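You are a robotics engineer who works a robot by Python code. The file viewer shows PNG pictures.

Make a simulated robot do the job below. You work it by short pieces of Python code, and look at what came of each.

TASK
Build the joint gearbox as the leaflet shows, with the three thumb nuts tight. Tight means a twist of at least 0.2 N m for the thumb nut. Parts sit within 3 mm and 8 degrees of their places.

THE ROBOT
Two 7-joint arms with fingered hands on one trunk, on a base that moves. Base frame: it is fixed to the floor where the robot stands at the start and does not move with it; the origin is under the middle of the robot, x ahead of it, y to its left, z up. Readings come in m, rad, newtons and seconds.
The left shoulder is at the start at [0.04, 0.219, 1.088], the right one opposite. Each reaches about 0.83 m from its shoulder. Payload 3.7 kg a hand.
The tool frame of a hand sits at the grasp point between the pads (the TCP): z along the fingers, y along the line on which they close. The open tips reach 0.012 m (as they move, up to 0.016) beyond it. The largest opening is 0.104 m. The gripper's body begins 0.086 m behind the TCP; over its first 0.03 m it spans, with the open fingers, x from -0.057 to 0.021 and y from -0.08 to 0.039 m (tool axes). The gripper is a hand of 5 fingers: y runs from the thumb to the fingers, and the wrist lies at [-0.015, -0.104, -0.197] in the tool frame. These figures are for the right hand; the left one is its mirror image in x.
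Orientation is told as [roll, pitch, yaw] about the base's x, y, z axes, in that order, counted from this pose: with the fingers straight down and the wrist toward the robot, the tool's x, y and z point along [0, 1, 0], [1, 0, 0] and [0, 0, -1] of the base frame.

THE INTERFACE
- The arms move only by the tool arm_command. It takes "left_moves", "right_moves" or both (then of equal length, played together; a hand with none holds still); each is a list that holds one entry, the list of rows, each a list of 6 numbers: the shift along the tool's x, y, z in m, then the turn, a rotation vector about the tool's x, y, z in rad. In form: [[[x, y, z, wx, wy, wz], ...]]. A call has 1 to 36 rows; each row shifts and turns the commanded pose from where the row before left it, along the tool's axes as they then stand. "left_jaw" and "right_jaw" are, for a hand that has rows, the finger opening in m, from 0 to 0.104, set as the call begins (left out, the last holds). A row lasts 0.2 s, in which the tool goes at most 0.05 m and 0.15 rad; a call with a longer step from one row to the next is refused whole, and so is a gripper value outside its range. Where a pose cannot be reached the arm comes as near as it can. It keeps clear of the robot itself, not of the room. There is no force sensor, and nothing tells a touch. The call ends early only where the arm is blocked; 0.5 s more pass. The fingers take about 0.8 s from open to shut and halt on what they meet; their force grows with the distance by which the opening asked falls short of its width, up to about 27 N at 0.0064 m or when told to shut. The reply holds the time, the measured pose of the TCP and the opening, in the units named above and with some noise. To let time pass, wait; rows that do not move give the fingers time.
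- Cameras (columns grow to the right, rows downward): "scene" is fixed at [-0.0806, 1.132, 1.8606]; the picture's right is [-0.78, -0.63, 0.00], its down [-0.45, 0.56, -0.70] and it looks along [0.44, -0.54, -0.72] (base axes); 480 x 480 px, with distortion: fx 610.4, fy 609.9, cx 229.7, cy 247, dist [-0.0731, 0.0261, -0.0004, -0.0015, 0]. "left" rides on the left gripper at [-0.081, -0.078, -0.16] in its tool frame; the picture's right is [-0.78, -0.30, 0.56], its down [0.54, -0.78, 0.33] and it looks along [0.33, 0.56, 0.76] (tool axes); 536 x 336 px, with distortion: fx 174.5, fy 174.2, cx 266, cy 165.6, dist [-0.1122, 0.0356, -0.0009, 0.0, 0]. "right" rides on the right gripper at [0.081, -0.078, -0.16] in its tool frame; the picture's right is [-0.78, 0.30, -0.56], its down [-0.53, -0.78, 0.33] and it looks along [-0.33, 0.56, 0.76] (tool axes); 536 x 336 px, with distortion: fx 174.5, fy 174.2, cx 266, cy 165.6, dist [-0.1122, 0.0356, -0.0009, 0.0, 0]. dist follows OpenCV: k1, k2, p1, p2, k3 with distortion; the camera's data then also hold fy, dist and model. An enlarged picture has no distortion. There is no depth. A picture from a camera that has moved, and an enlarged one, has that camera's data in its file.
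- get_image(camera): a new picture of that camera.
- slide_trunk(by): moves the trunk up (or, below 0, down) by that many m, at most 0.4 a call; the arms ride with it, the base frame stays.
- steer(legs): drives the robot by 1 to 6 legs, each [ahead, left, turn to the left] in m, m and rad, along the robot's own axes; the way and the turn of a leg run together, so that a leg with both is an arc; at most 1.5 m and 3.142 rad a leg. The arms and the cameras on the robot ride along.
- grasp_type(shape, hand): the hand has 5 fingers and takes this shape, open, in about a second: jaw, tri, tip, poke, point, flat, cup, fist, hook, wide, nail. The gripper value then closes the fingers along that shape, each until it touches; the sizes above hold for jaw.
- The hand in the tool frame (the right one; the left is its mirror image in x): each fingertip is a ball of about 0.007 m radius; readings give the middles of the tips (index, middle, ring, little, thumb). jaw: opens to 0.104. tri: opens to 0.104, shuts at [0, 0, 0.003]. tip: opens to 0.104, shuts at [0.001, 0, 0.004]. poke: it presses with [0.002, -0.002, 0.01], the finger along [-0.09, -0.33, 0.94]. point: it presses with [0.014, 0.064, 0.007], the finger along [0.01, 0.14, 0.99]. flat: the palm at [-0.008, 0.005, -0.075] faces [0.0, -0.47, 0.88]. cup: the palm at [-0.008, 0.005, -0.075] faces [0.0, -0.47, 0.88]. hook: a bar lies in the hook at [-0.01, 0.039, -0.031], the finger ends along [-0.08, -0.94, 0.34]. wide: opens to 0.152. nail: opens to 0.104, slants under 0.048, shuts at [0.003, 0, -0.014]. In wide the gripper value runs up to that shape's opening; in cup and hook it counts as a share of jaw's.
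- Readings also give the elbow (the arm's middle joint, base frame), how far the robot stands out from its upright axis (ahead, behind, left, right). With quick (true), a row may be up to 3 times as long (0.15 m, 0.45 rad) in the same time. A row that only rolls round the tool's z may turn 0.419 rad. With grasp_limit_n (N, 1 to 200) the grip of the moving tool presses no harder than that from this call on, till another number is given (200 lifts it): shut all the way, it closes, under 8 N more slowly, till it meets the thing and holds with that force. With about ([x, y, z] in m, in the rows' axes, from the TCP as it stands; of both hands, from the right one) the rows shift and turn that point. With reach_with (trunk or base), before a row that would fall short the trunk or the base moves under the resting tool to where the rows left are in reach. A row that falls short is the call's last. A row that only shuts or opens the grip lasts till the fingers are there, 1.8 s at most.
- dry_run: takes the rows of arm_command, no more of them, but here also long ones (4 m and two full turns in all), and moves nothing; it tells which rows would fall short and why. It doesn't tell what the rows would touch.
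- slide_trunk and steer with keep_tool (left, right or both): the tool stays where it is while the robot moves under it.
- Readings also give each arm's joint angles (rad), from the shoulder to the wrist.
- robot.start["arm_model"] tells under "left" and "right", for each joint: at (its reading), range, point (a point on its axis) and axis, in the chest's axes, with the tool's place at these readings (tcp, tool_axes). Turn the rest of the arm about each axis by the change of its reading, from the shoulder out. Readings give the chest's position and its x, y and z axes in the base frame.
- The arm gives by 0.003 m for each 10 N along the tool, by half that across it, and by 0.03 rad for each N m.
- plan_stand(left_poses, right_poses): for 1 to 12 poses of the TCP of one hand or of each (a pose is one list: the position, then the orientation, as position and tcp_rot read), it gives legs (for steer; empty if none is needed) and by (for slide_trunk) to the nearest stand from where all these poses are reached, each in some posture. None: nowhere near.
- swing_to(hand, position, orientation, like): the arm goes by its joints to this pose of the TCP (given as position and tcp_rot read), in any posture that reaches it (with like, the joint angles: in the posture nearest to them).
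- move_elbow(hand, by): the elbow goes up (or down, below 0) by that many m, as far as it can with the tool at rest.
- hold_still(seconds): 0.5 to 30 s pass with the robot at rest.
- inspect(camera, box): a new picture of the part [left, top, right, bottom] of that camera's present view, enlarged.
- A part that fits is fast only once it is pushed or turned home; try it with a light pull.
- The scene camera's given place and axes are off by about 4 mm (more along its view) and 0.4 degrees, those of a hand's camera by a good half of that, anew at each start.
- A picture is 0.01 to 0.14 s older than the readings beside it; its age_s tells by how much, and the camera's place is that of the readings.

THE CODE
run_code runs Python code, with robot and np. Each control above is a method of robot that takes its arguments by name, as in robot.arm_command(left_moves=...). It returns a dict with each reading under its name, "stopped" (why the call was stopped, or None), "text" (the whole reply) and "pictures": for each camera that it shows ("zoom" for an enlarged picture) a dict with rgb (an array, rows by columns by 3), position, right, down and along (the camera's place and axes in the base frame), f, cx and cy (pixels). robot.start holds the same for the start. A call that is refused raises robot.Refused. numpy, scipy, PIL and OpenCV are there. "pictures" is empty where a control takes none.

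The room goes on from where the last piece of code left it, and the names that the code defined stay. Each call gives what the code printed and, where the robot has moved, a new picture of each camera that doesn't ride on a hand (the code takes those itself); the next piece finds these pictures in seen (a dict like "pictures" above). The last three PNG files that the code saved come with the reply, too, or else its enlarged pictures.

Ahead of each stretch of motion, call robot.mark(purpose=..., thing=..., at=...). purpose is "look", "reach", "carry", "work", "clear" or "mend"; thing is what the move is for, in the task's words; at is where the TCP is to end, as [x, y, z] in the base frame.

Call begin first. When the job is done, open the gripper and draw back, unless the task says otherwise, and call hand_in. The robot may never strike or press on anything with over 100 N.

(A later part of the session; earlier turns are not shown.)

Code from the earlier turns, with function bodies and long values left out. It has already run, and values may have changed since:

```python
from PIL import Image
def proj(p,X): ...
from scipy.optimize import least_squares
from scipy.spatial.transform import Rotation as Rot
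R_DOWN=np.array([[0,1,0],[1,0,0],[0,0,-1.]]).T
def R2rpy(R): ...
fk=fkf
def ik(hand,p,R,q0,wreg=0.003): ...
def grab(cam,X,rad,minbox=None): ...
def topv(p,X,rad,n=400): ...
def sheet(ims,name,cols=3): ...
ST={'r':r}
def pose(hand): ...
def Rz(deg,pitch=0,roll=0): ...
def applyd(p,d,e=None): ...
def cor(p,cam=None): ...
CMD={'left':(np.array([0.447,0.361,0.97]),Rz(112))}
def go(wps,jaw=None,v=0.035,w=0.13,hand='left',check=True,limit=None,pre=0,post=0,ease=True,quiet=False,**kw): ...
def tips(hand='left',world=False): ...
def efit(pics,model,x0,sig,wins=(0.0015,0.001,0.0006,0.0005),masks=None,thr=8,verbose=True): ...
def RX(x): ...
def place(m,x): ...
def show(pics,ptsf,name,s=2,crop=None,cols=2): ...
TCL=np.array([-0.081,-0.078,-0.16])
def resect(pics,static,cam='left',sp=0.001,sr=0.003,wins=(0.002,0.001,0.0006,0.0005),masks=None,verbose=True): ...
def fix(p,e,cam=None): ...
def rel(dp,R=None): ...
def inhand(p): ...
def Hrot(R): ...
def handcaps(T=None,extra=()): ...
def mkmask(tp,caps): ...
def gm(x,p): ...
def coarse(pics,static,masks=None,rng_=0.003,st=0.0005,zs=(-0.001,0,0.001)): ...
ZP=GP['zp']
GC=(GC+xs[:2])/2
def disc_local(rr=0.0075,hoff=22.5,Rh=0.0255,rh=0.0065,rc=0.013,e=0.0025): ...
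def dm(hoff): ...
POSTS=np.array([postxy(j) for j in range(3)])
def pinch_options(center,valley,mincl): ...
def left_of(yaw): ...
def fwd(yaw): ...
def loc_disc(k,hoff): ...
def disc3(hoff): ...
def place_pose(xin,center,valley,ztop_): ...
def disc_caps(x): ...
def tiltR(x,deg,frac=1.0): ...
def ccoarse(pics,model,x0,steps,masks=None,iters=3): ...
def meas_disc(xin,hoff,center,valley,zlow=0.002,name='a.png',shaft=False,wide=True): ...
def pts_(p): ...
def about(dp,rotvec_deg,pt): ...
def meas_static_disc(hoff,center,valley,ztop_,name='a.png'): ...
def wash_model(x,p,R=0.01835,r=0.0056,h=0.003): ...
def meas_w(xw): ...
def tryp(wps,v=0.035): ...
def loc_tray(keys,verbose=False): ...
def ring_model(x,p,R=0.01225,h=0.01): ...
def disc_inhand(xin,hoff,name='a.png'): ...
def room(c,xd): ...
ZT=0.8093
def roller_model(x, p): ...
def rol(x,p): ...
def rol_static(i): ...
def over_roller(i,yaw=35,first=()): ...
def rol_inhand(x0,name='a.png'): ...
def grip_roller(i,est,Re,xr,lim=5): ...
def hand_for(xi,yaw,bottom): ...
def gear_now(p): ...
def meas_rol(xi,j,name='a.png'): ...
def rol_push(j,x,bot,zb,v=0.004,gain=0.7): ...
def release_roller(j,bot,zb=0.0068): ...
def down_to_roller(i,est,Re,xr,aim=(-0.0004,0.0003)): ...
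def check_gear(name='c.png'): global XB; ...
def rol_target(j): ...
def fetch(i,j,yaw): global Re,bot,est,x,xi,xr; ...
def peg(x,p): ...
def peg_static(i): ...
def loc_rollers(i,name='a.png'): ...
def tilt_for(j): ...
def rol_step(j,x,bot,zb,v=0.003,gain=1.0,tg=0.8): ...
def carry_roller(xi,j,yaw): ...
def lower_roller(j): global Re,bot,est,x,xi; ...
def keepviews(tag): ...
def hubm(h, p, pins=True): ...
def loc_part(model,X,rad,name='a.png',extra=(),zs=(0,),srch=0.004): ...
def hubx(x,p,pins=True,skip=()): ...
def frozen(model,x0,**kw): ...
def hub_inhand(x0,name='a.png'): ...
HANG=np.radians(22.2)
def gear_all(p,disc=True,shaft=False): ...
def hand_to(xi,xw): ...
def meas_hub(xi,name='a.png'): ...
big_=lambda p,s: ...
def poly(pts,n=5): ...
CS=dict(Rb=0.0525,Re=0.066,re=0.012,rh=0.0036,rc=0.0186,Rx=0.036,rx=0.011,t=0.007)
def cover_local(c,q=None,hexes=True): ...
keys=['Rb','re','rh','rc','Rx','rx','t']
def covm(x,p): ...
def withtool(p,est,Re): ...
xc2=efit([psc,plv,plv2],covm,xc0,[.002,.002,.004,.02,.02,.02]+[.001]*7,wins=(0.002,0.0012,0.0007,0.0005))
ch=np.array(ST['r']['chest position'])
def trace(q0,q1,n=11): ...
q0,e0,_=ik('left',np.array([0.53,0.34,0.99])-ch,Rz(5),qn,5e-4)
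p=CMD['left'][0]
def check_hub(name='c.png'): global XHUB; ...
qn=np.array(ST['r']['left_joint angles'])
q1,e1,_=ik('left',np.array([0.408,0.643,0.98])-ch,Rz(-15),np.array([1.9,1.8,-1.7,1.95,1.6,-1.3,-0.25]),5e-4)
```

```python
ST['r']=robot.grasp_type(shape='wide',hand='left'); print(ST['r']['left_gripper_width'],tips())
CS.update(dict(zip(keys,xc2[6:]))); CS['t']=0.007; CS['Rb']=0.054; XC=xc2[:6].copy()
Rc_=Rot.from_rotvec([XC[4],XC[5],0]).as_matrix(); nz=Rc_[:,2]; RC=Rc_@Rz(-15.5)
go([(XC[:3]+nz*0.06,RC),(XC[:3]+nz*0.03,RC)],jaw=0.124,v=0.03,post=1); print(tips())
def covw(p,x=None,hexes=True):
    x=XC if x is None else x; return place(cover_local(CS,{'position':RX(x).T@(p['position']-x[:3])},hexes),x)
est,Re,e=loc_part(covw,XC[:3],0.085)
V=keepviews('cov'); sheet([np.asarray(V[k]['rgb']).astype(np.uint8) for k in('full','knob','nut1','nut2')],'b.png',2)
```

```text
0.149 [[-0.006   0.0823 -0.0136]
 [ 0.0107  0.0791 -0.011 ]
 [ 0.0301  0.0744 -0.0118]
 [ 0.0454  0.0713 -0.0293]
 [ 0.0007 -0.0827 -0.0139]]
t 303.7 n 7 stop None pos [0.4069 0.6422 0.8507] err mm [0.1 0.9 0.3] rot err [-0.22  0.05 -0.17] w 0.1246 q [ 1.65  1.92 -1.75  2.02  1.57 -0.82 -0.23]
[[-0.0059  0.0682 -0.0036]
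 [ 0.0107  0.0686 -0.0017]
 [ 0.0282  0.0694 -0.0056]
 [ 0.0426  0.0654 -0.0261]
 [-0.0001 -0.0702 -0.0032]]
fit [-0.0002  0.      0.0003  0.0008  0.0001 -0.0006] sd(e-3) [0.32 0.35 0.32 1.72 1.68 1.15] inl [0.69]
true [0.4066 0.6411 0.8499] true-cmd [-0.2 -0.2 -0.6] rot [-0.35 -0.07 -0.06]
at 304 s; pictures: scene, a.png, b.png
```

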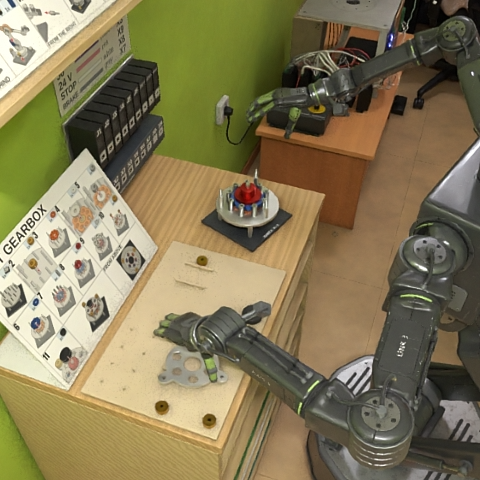

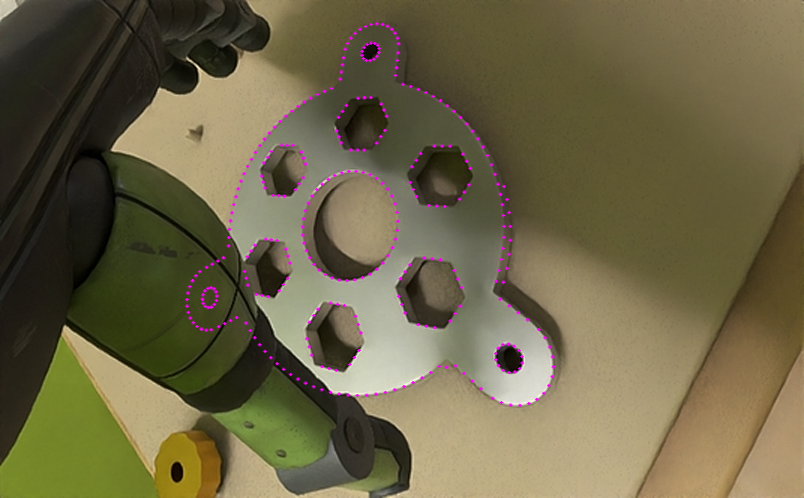

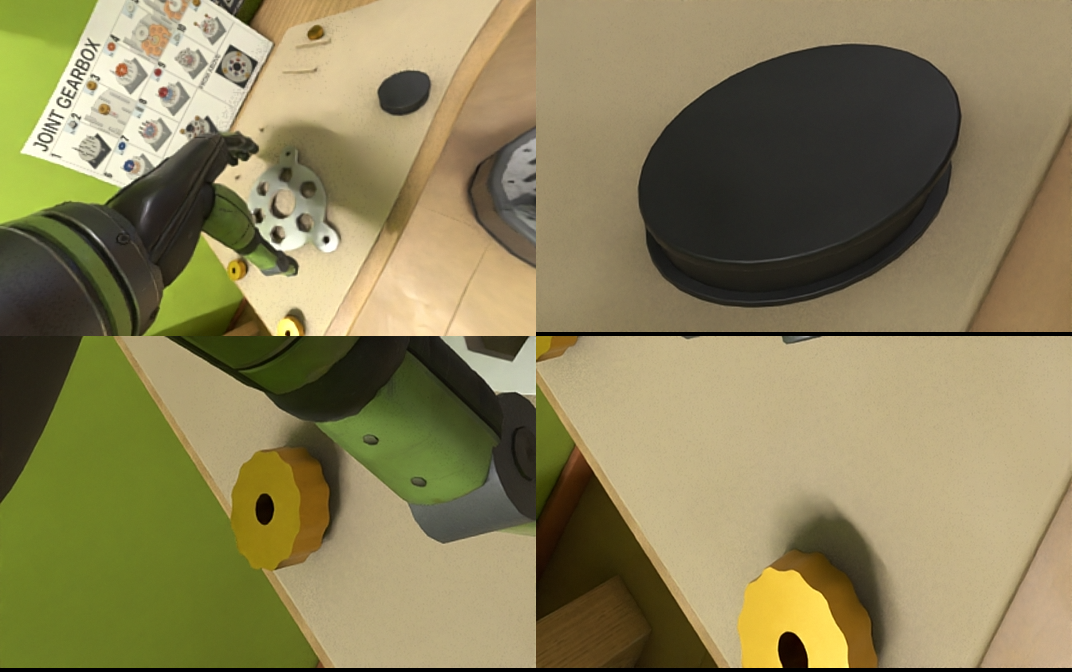

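```python
off=0.6*(est-CMD['left'][0])+0.4*np.array([0.0002,-0.0003,0.0003]); TG=XC[:3]-nz*0.0006+RC[:,1]*0.0005
go([(TG-off,RC)],jaw=0.117,v=0.010,post=1); print(tips())
est,Re,e=loc_part(covw,XC[:3],0.085); print('cover top centre in hand',(Hrot(Re).T@(XC[:3]-est)*1000).round(1))
T=tips(); print('tip heights over tray',((est+T@Re.T)[:,2]-ZT).round(4))
z=grab('scene',XC[:3],0.09); Image.fromarray(big_(z,2)).save('b.png')
```

```text
t 305.4 n 6 stop None pos [0.4097 0.6433 0.8191] err mm [ 1.3 -0.1 -1.1] rot err [-0.26 -0.06 -0.17] w 0.1184 q [ 1.61  1.9  -1.83  1.99  1.54 -0.71 -0.24]
[[-0.0059  0.065  -0.0017]
 [ 0.0103  0.0666 -0.0002]
 [ 0.0259  0.0664 -0.0033]
 [ 0.0433  0.0625 -0.0222]
 [ 0.     -0.0659 -0.0026]]
fit [ 0.0001  0.0002 -0.0003  0.0002  0.0001 -0.0001] sd(e-3) [0.27 0.31 0.32 1.8  1.72 1.25] inl [0.54]
true [0.4084 0.6424 0.8181] true-cmd [-0. -1. -2.] rot [-0.31 -0.18 -0.09]
cover top centre in hand [-0.7  0.8  2.4]
tip heights over tray [0.0114 0.0111 0.0153 0.0353 0.0101]
at 305 s; pictures: scene, a.png, b.png
```

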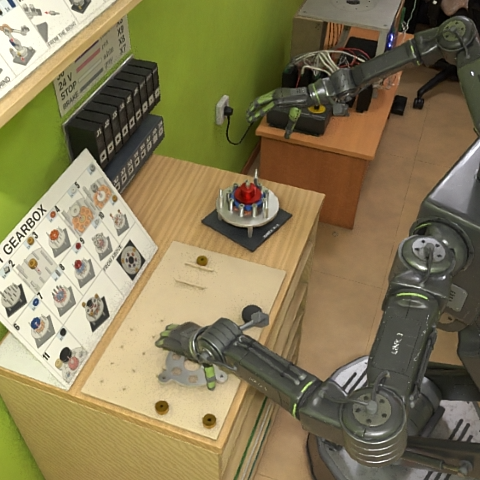

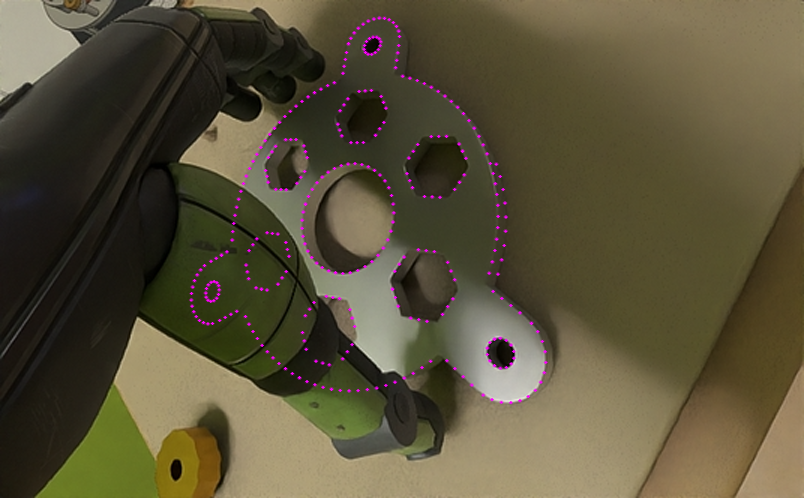

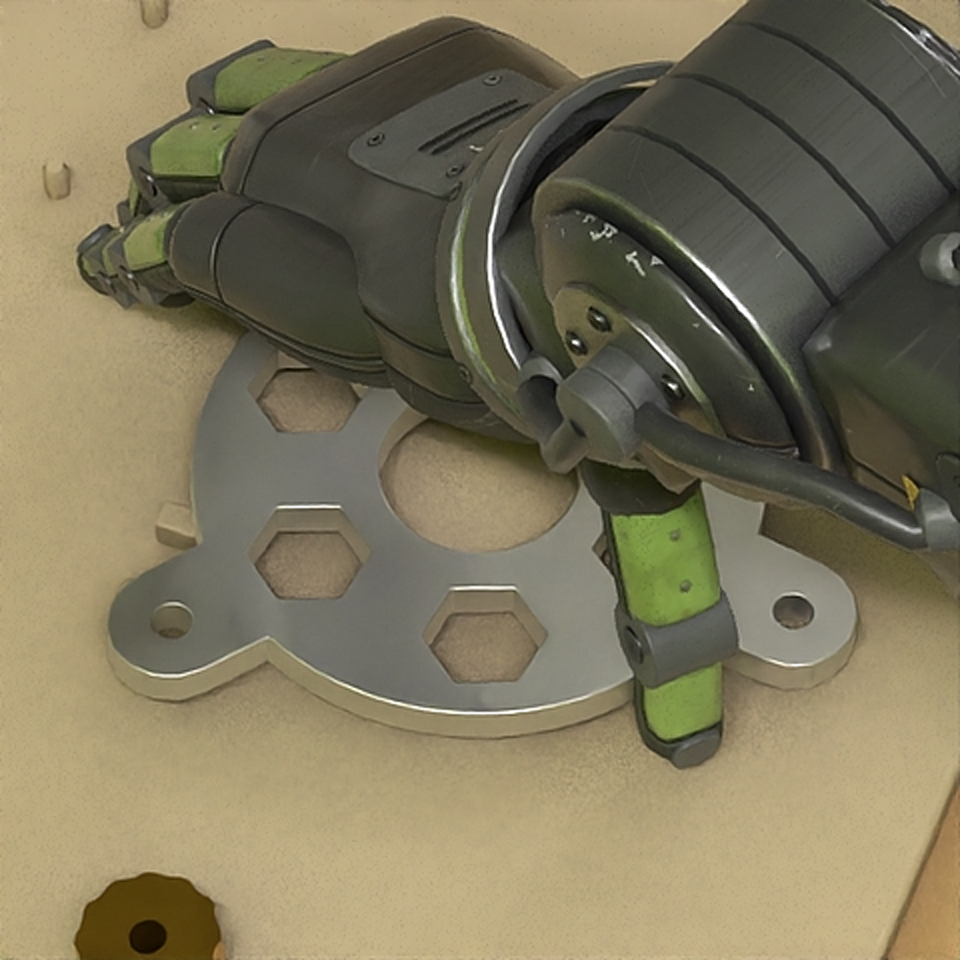

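```python
go([rel([0,0,0.0009])],jaw=0.09,limit=14,post=2); T=tips(); print(T)
def cov_inhand(x0,name='a.png'):
    p=inhand(cor(grab('left',pose('left')[0],0.085))); mk=mkmask((np.zeros(3),R_DOWN),handcaps())
    m=frozen(lambda x,q:covw(q,x),x0); x1=ccoarse([p],m,x0,[.001,.001,.001,.01,.01,.01])
    x=efit([p],m,x1,[.002,.002,.002,.03,.03,.03],wins=(0.0015,0.001,0.0006,0.0005),masks=mk)
    print('in hand mm',(x[:3]*1000).round(2),'deg',np.degrees(x[3:]).round(2)); show([p],lambda q:m(x,q)[0],name,s=1.7); return x
def to_hand(xw,est,Re):
    Rn=Hrot(Re).T@RX(xw); ax=Rn@[0,0,1]; return np.r_[Hrot(Re).T@(xw[:3]-est),np.arctan2(Rn[1,0],Rn[0,0]),-ax[1],ax[0]]
def to_world(xi,est,Re):
    Rw=Hrot(Re)@RX(xi); ax=Rw@[0,0,1]; return np.r_[est+Hrot(Re)@xi[:3],np.arctan2(Rw[1,0],Rw[0,0]),-ax[1],ax[0]]
xci=cov_inhand(to_hand(XC,est,Re))
z=grab('scene',XC[:3],0.09); Image.fromarray(big_(z,2)).save('b.png')
```

```text
t 306.7 n 3 stop None pos [0.4081 0.6423 0.8225] err mm [-0.3 -1.1  1.4] rot err [-0.19  0.16 -0.17] w 0.1035 q [ 1.61  1.9  -1.82  1.99  1.55 -0.72 -0.24]
[[-0.0058  0.0586  0.0024]
 [ 0.0111  0.058   0.0037]
 [ 0.0278  0.0529 -0.0002]
 [ 0.0413  0.0485 -0.0154]
 [ 0.0001 -0.0586  0.0016]]
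fit [ 0.0008  0.0008 -0.0003  1.5438  0.0034  0.0025] sd(e-3) [0.15 0.13 0.31 2.14 5.47 5.58] inl [0.51]
in hand mm [ 0.75  0.76 -0.26] deg [88.45  0.19  0.14]
at 307 s; pictures: scene, a.png, b.png
```

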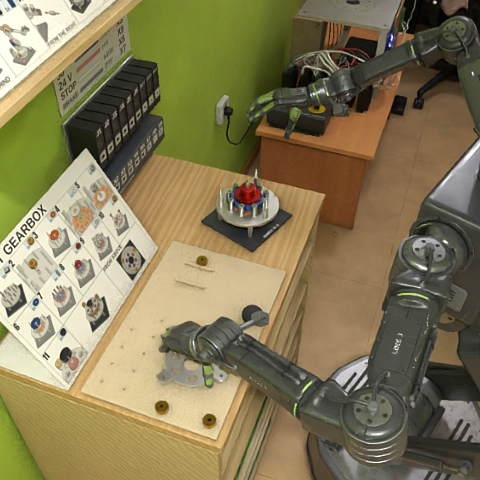

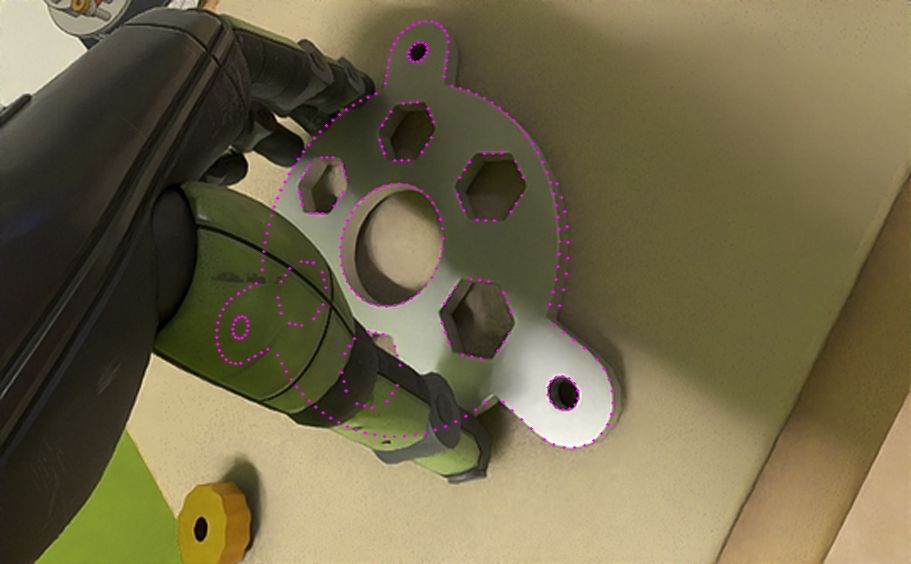

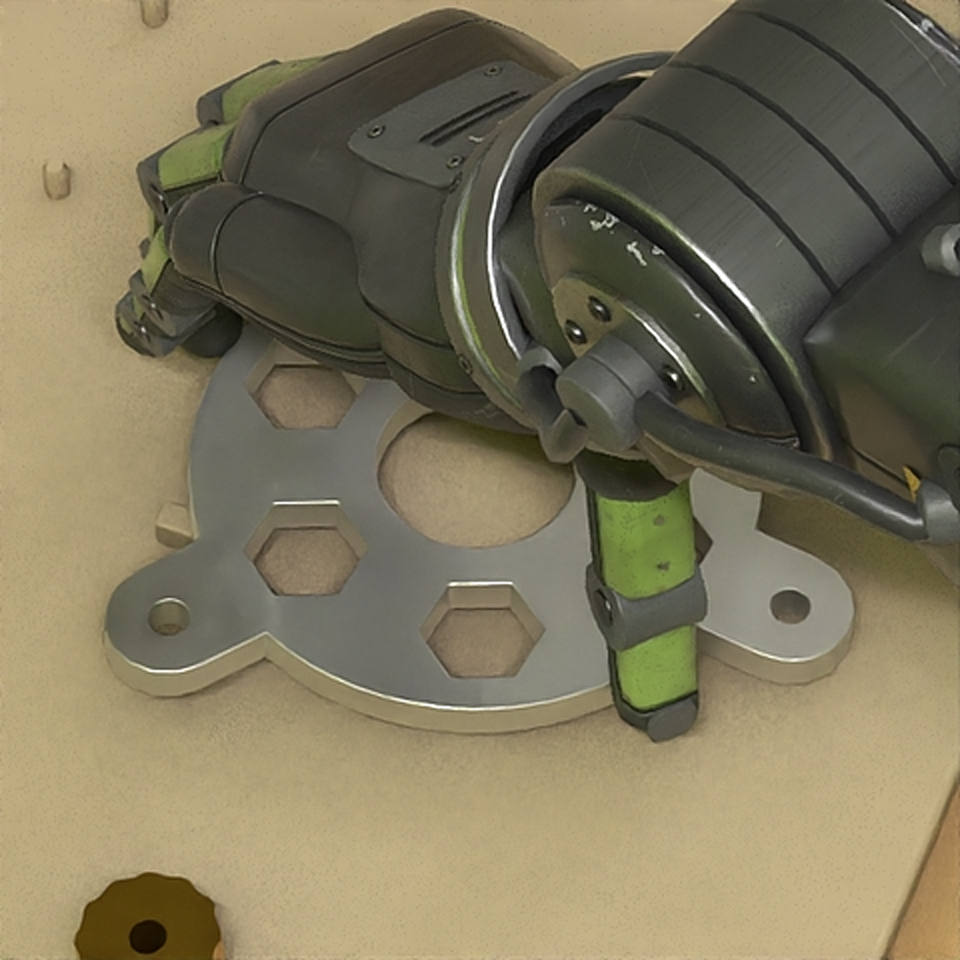

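```python
robot.mark(purpose='carry',thing='grey cover',at=[float(GC[0]),float(GC[1]),0.90])
go([rel([0,0,0.012])],v=0.005,post=1); print(tips()); xci2=cov_inhand(xci)
z=grab('scene',XC[:3],0.09); Image.fromarray(big_(z,2)).save('b.png')
```

```text
t 307.8 n 5 stop None pos [0.4086 0.6435 0.8342] err mm [0.2 0.1 1.1] rot err [-0.26 -0.06 -0.17] w 0.1035 q [ 1.61  1.91 -1.78  2.    1.56 -0.76 -0.24]
[[-0.0058  0.0576  0.003 ]
 [ 0.0111  0.058   0.0037]
 [ 0.0267  0.0532  0.0004]
 [ 0.0413  0.0485 -0.0154]
 [ 0.0001 -0.0586  0.0016]]
fit [ 0.0006  0.0003 -0.0007  1.5482  0.0221  0.0004] sd(e-3) [0.14 0.12 0.29 2.1  5.42 5.6 ] inl [0.5]
in hand mm [ 0.64  0.29 -0.65] deg [88.71  1.27  0.02]
at 308 s; pictures: scene, a.png, b.png
```

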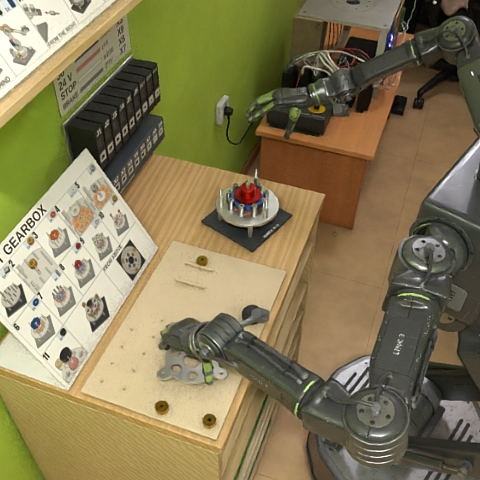

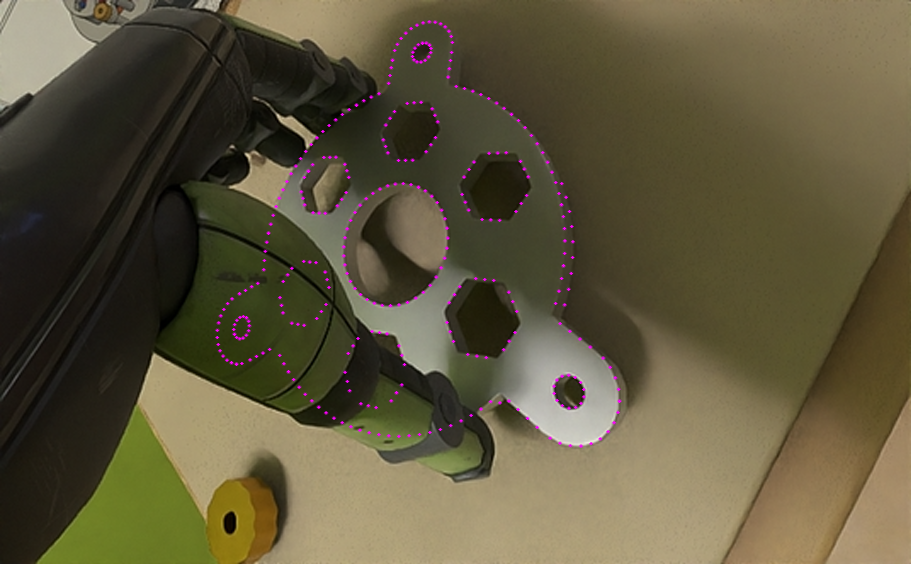

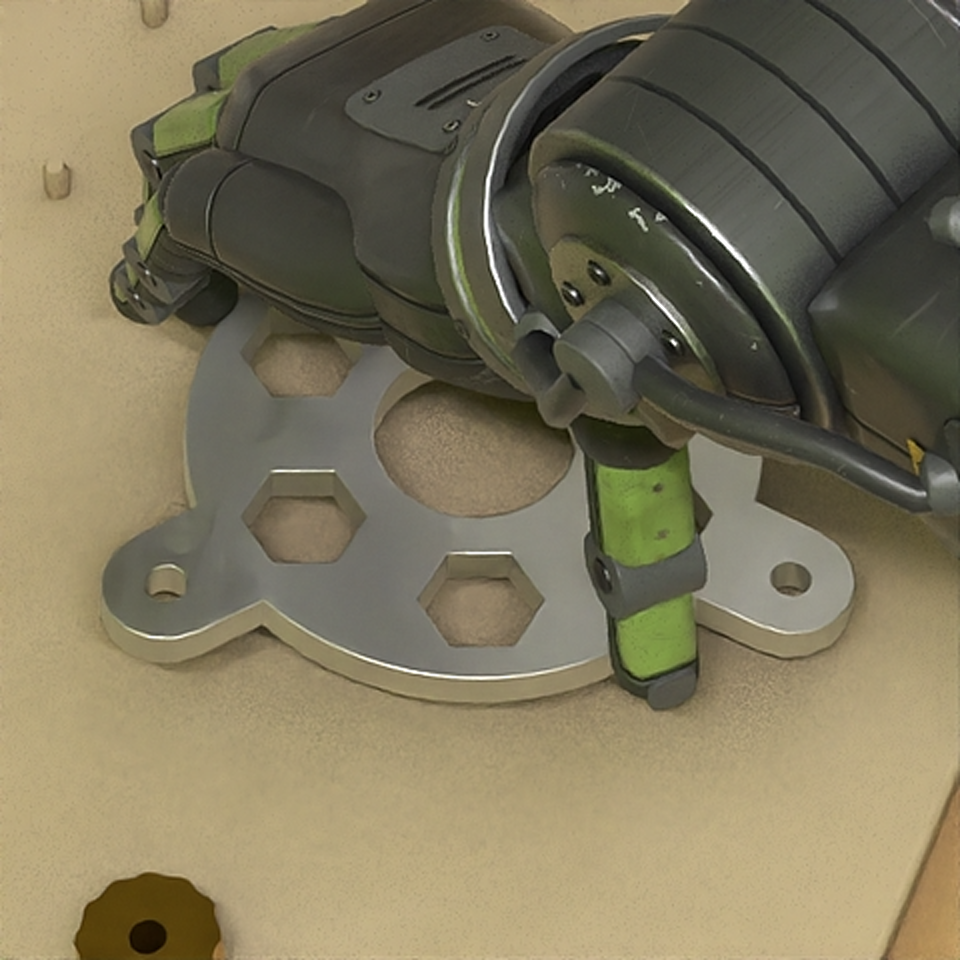

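```python
xci=xci2; CANG=np.radians(49.38); print([round(np.degrees(np.arctan2(*(np.array(q)-GC)[::-1])),2) for q in POSTS],[round(np.linalg.norm(np.array(q)-GC)*1000,2) for q in POSTS])
pa,Ra=hand_to(xci,np.r_[0.43,0.59,0.856,np.radians(68),0,0]); pb,Rb_=hand_to(xci,np.r_[0.485,0.455,0.868,np.radians(60),0,0])
go([rel([0.002,-0.005,0.012]),(pa,Ra),(pb,Rb_)],v=0.022); print(tips()); xci2=cov_inhand(xci)
```

```text
[np.float64(-70.62), np.float64(49.38), np.float64(169.38)] [np.float64(66.0), np.float64(66.0), np.float64(66.0)]
t 310.6 n 11 stop None pos [0.4851 0.4533 0.8691] err mm [ 0.8 -1.8  0.4] rot err [-0.16  0.18  0.12] w 0.0894 q [ 1.62  1.44 -1.69  2.12  1.43 -0.87  0.22]
[[-0.0065  0.0492  0.0047]
 [ 0.0111  0.051   0.0041]
 [ 0.0282  0.0522 -0.0002]
 [ 0.0422  0.0503 -0.0166]
 [ 0.0002 -0.0445  0.0052]]
fit [-0.0033  0.0011 -0.0043  1.5962  0.0277 -0.    ] sd(e-3) [ 0.24  0.32  0.66  5.41 17.45 13.71] inl [0.07]
in hand mm [-3.32  1.05 -4.33] deg [91.46  1.59 -0.  ]
at 311 s; pictures: scene, a.png
```

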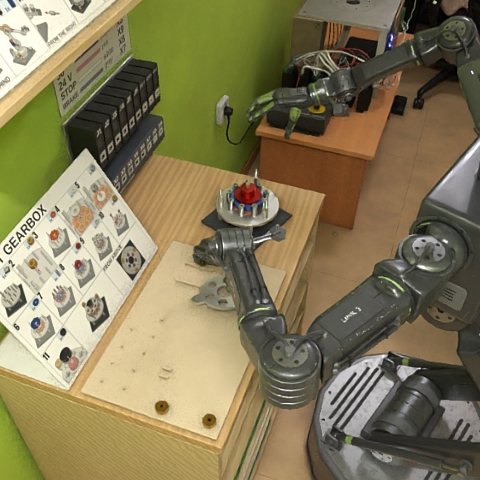

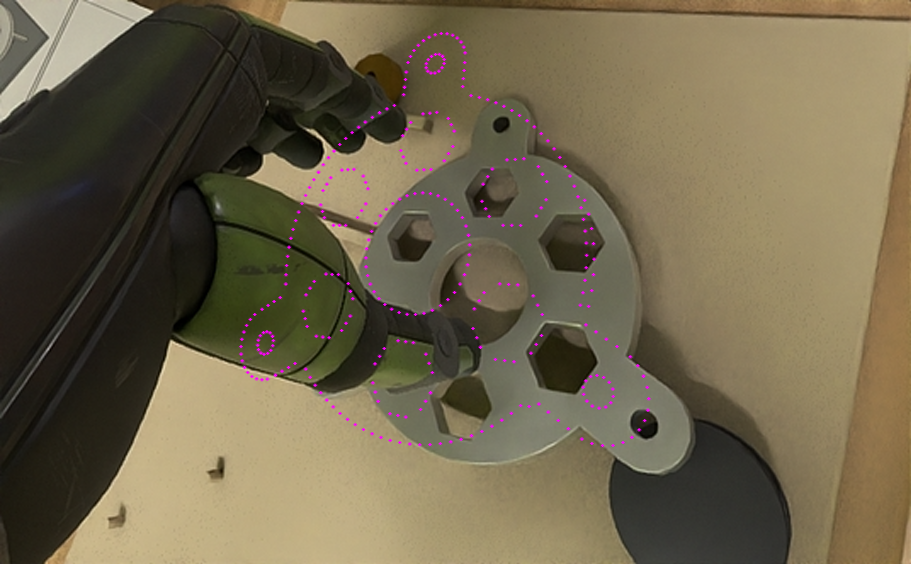

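```python
pl=cor(grab('left',[0.47,0.465,0.822],0.1)); psn=cor(grab('scene',[0.46,0.47,0.82],0.1))
Image.fromarray(big_(psn,2)).save('b.png'); tv=topv(pl,[0.46,0.465,0.823],0.12,960); Image.fromarray(tv.astype(np.uint8)).save('a.png'); Image.fromarray(big_(pl,2.5)).save('c.png')
```

```text
at 311 s; pictures: b.png, a.png, c.png
```

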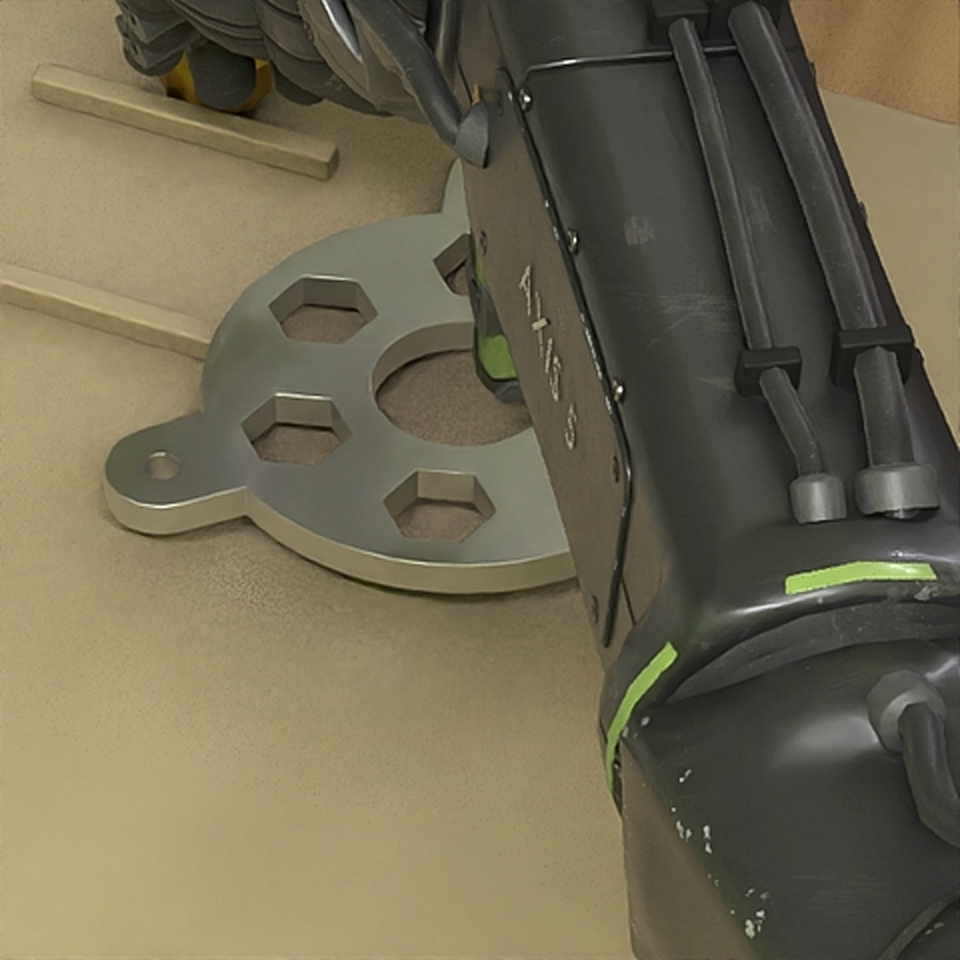

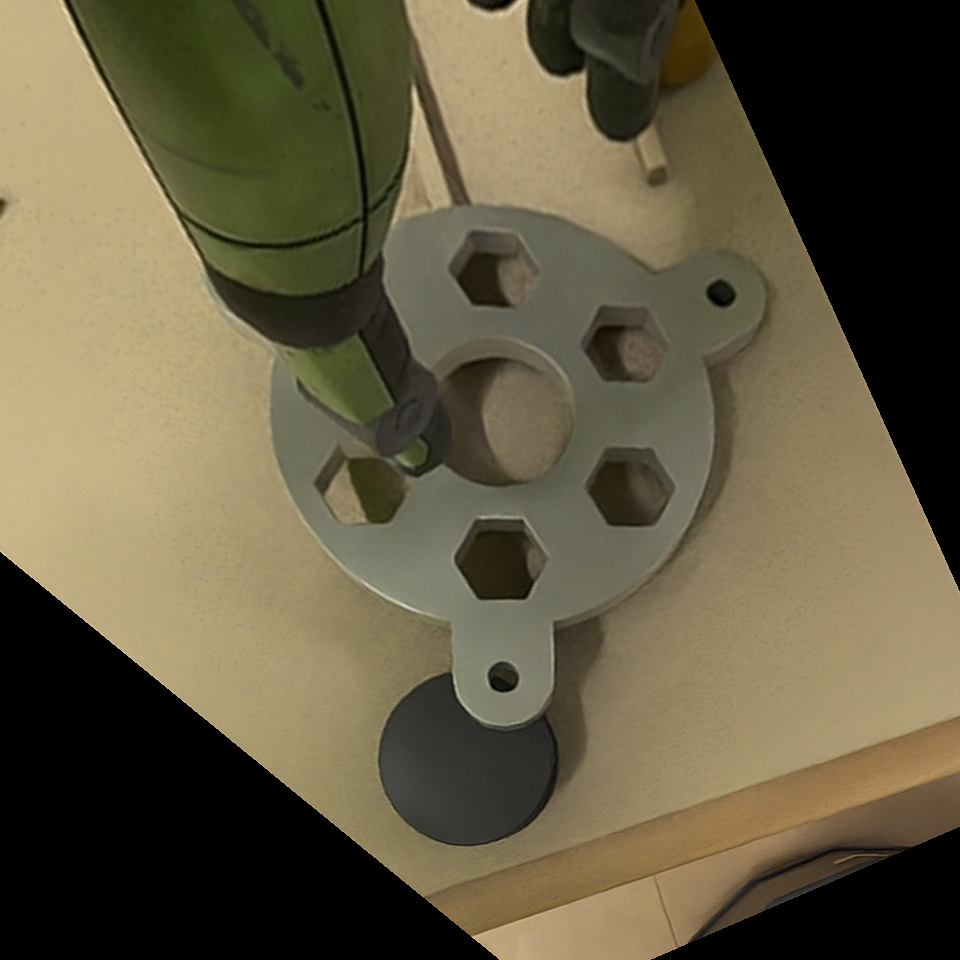

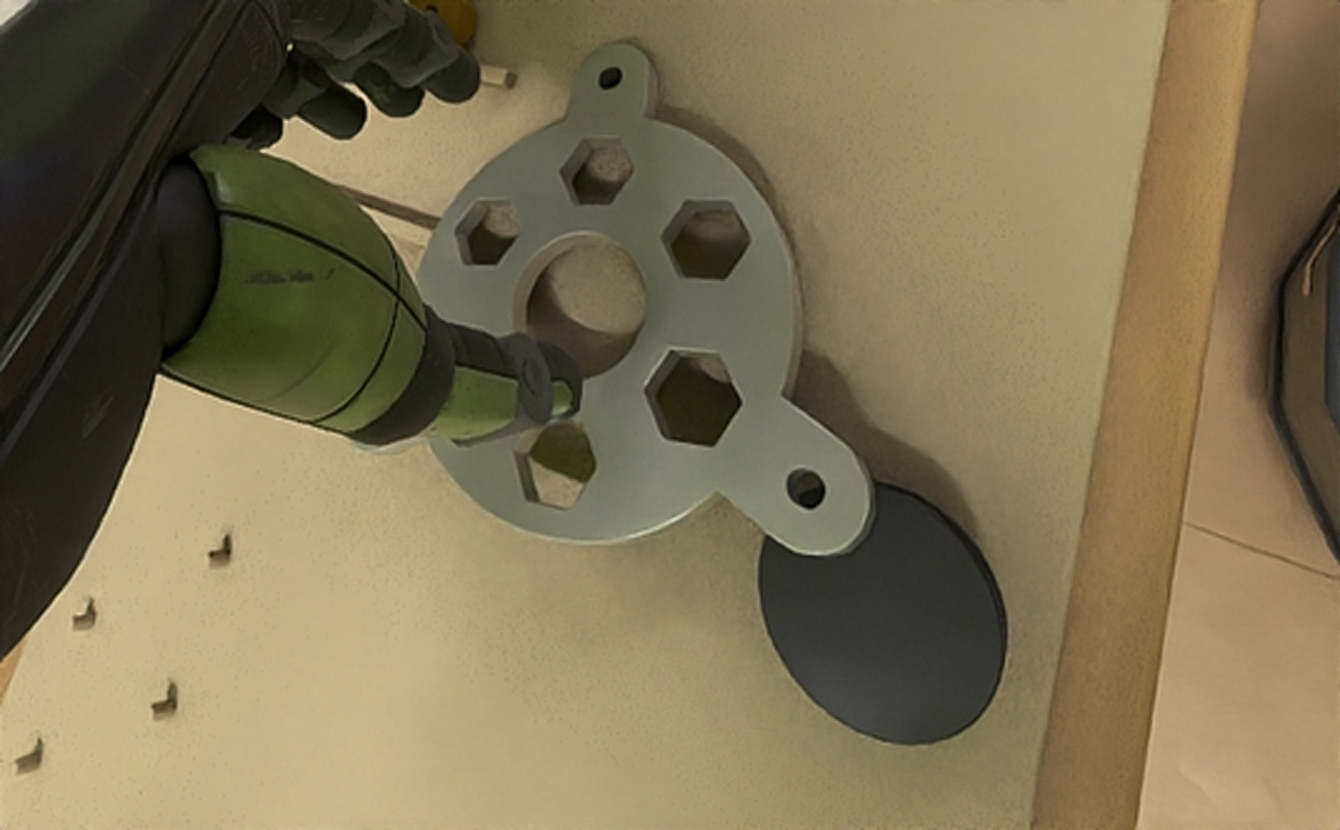

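```python
x0=np.r_[0.476,0.462,0.825,np.radians(62),0.04,0.07]
mk=mkmask(pose('left'),handcaps()); psn['nomask']=True
# first the left picture alone
m=frozen(lambda x,q:covw(q,x),x0)
# point matches from the top view to start
def tvpt(u,v,z=0.823): return np.array([0.46+(480-v)*0.24/960,0.465+(480-u)*0.24/960,z])
obs=[(tvpt(504,677),1),(tvpt(721,293),2),(tvpt(500,412),None)]
uvs=[proj(pl,np.array([a]))[0] for a,k in obs]; uv_s=np.array([[162,465],[462,383]])/2
def lp(x,k): return x[:3]+(RX(x)@(0.066*np.array([np.cos(k*2*np.pi/3),np.sin(k*2*np.pi/3),0])) if k is not None else 0)
def f(x): return np.r_[np.concatenate([proj(pl,np.array([lp(x,k)]))[0]-uv for (a,k),uv in zip(obs,uvs)]),proj(psn,np.array([lp(x,0)]))[0]-uv_s[0],proj(psn,np.array([lp(x,None)]))[0]-uv_s[1]]
s_=least_squares(f,x0); print(s_.x.round(4),np.degrees(s_.x[3:]),s_.fun.round(1))
def mk2(P,p):
    if p is psn: uv=proj(p,P)*2; return uv[:,0]<455+(uv[:,1]-160)*0.27-15
    return mk(P,p)
XC=efit([pl,psn],frozen(lambda x,q:covw(q,x),s_.x),s_.x,[.002,.002,.002,.03,.03,.03],wins=(0.002,0.0012,0.0007,0.0005),masks=mk2); print(np.degrees(XC[3:]))
show([pl,psn],lambda p:covw(p)[0],'a.png',s=1.8)
for a in range(0,360,20):
    P=XC[:3]+RX(XC)@(0.054*np.array([np.cos(np.radians(a)-XC[3]),np.sin(np.radians(a)-XC[3]),0])); print(a,round((P[2]-ZT)*1000,1),end=' | ')
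```

```text
[0.4742 0.4593 0.8283 1.0842 0.1154 0.1013] [62.1228  6.6147  5.8064] [ 1.4 -0.   1.1  0.1  0.1  0.6 -1.   0.4 -0.7 -1.3]
fit [0.4748 0.4597 0.8278 1.0798 0.1129 0.0906] sd(e-3) [0.09 0.07 0.17 1.61 2.85 2.9 ] inl [0.44, 0.15]
[61.8666  6.4687  5.191 ]
0 13.6 | 20 16.0 | 40 18.7 | 60 21.3 | 80 23.7 | 100 25.4 | 120 26.2 | 140 26.2 | 160 25.2 | 180 23.4 | 200 21.0 | 220 18.4 | 240 15.7 | 260 13.4 | 280 11.7 | 300 10.8 | 320 10.9 | 340 11.9 |
at 311 s; pictures: a.png
```

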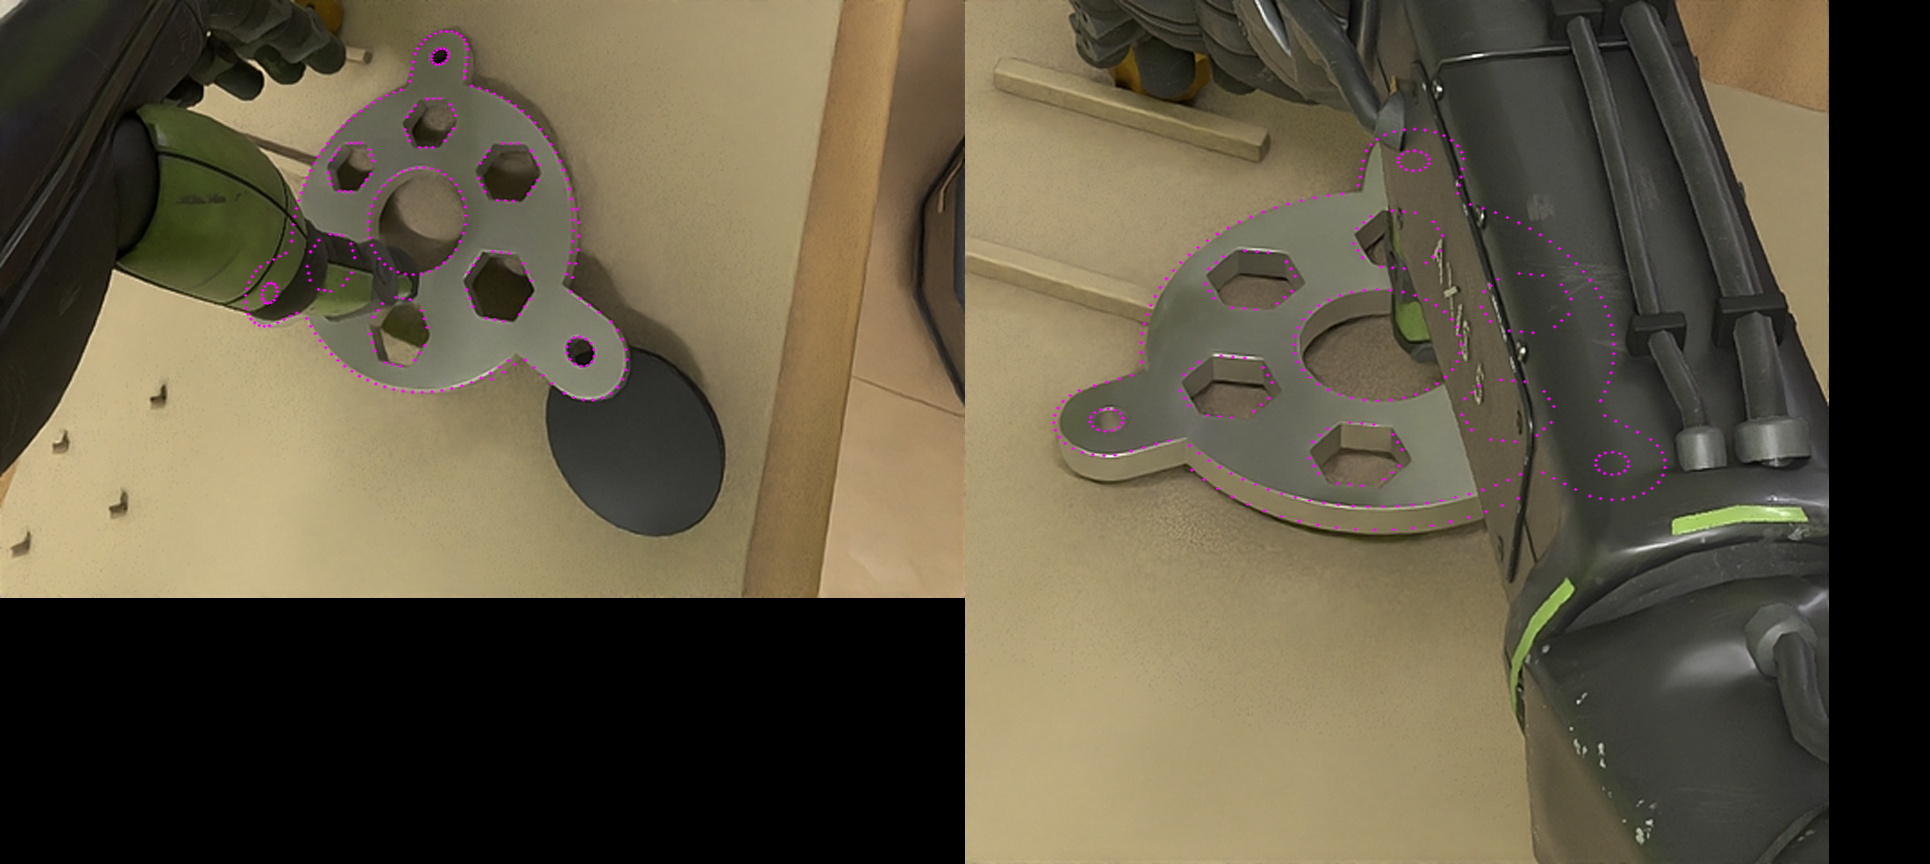

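```python
robot.mark(purpose='mend',thing='grey cover',at=[float(v) for v in XC[:3]])
ST['r']=robot.grasp_type(shape='tip',hand='left')
XIG=np.r_[0,0,0.0012,np.radians(60),0,0]   # wanted pose of the cover in the hand
pg,Rg=hand_to(XIG,XC); nz=RX(XC)[:,2]; print(pg,np.degrees(R2rpy(Rg)))
go([(pg+nz*0.019,Rg)],jaw=0.058,v=0.02,post=2); print(tips())
xci=cov_inhand(to_hand(XC,*pose('left')))
z=grab('scene',XC[:3],0.09); Image.fromarray(big_(z,2)).save('b.png')
```

```text
[0.4747 0.4598 0.8266] [6.651  4.9664 2.1553]
t 313.4 n 8 stop None pos [0.4771 0.4583 0.8453] err mm [ 0.7  0.6 -0.1] rot err [ 0.05 -0.04  0.02] w 0.0571 q [ 1.57  1.29 -1.72  2.26  0.92 -1.26  1.08]
[[-0.0008  0.0358  0.0039]
 [ 0.0088 -0.0039 -0.0468]
 [ 0.0244 -0.0072 -0.0551]
 [ 0.0352 -0.0076 -0.062 ]
 [ 0.0007 -0.037   0.0032]]
fit [-0.0007 -0.0001 -0.0173  1.0428 -0.0076 -0.007 ] sd(e-3) [0.08 0.11 0.22 2.61 5.43 5.14] inl [0.58]
in hand mm [ -0.72  -0.08 -17.32] deg [59.75 -0.44 -0.4 ]
at 313 s; pictures: scene, a.png, b.png
```

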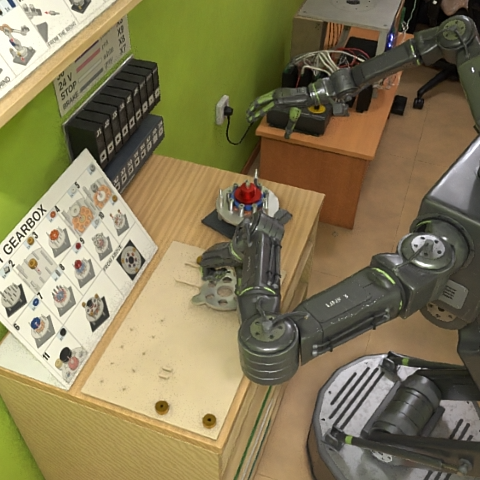

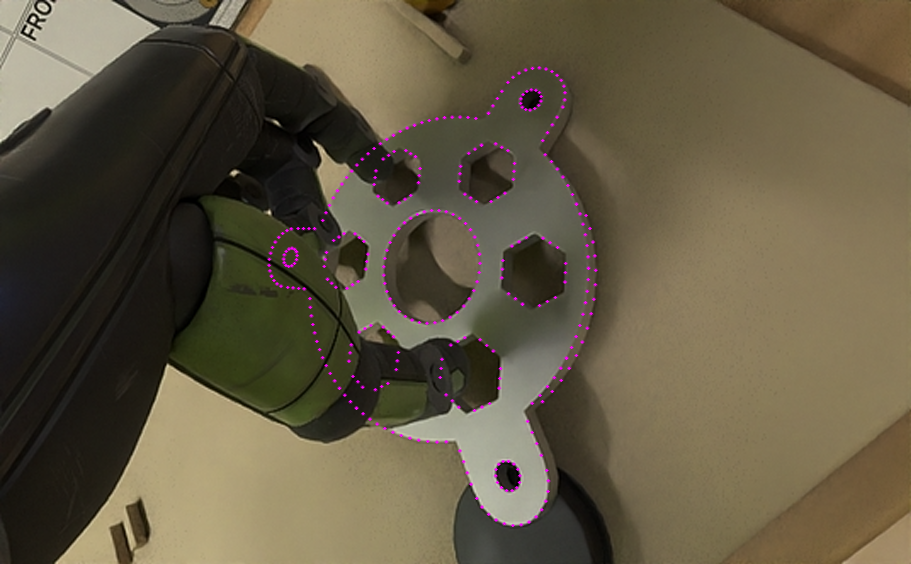

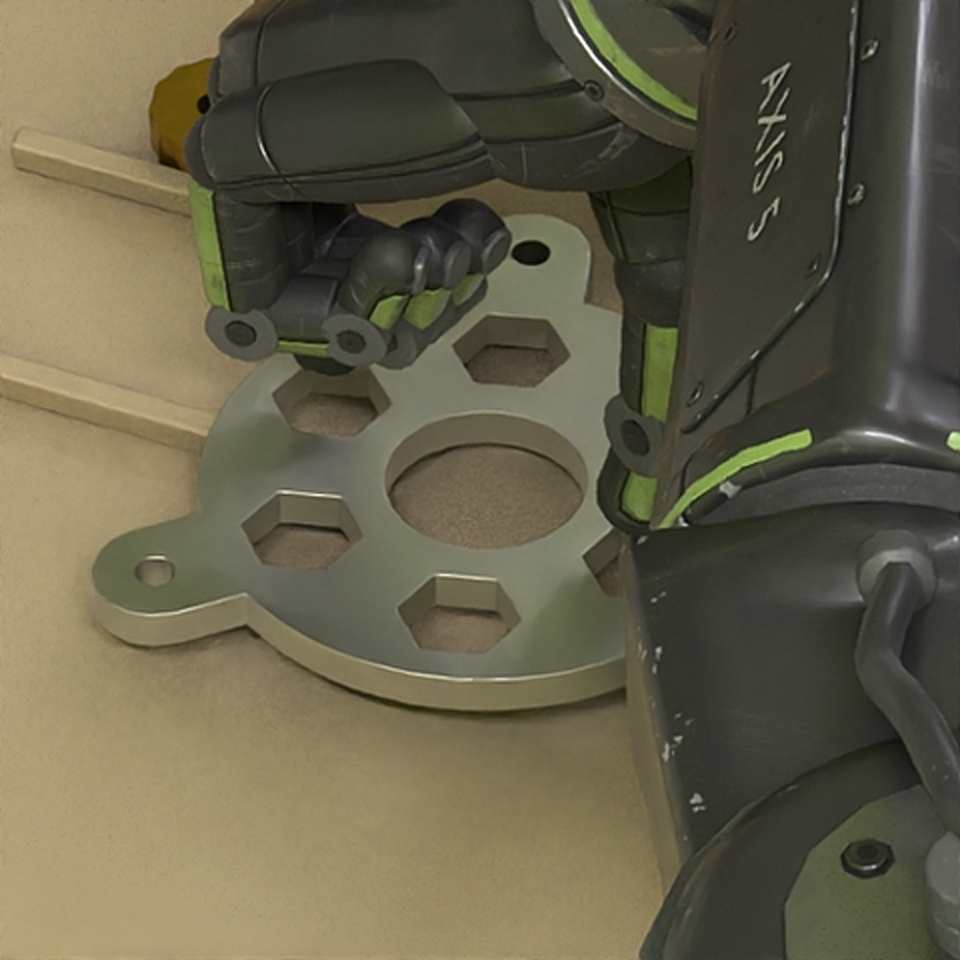

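```python
go([rel(-nz*0.0135)],v=0.006,post=1); print(tips()[[0,4]]); xci=cov_inhand(xci+[0,0,0.0135,0,0,0])
z=grab('scene',XC[:3],0.09); Image.fromarray(big_(z,2)).save('b.png')
```

```text
t 314.7 n 5 stop None pos [0.4754 0.4605 0.8324] err mm [0.2 1.3 0.3] rot err [ 0.11 -0.09 -0.1 ] w 0.0569 q [ 1.54  1.3  -1.73  2.25  0.88 -1.24  1.09]
[[-0.0008  0.0358  0.0039]
 [ 0.0007 -0.037   0.0032]]
fit [-0.001  -0.0003 -0.0042  1.0435 -0.0074 -0.0075] sd(e-3) [0.08 0.11 0.21 2.8  5.43 5.26] inl [0.49]
in hand mm [-0.96 -0.35 -4.16] deg [59.79 -0.43 -0.43]
at 315 s; pictures: scene, a.png, b.png
```

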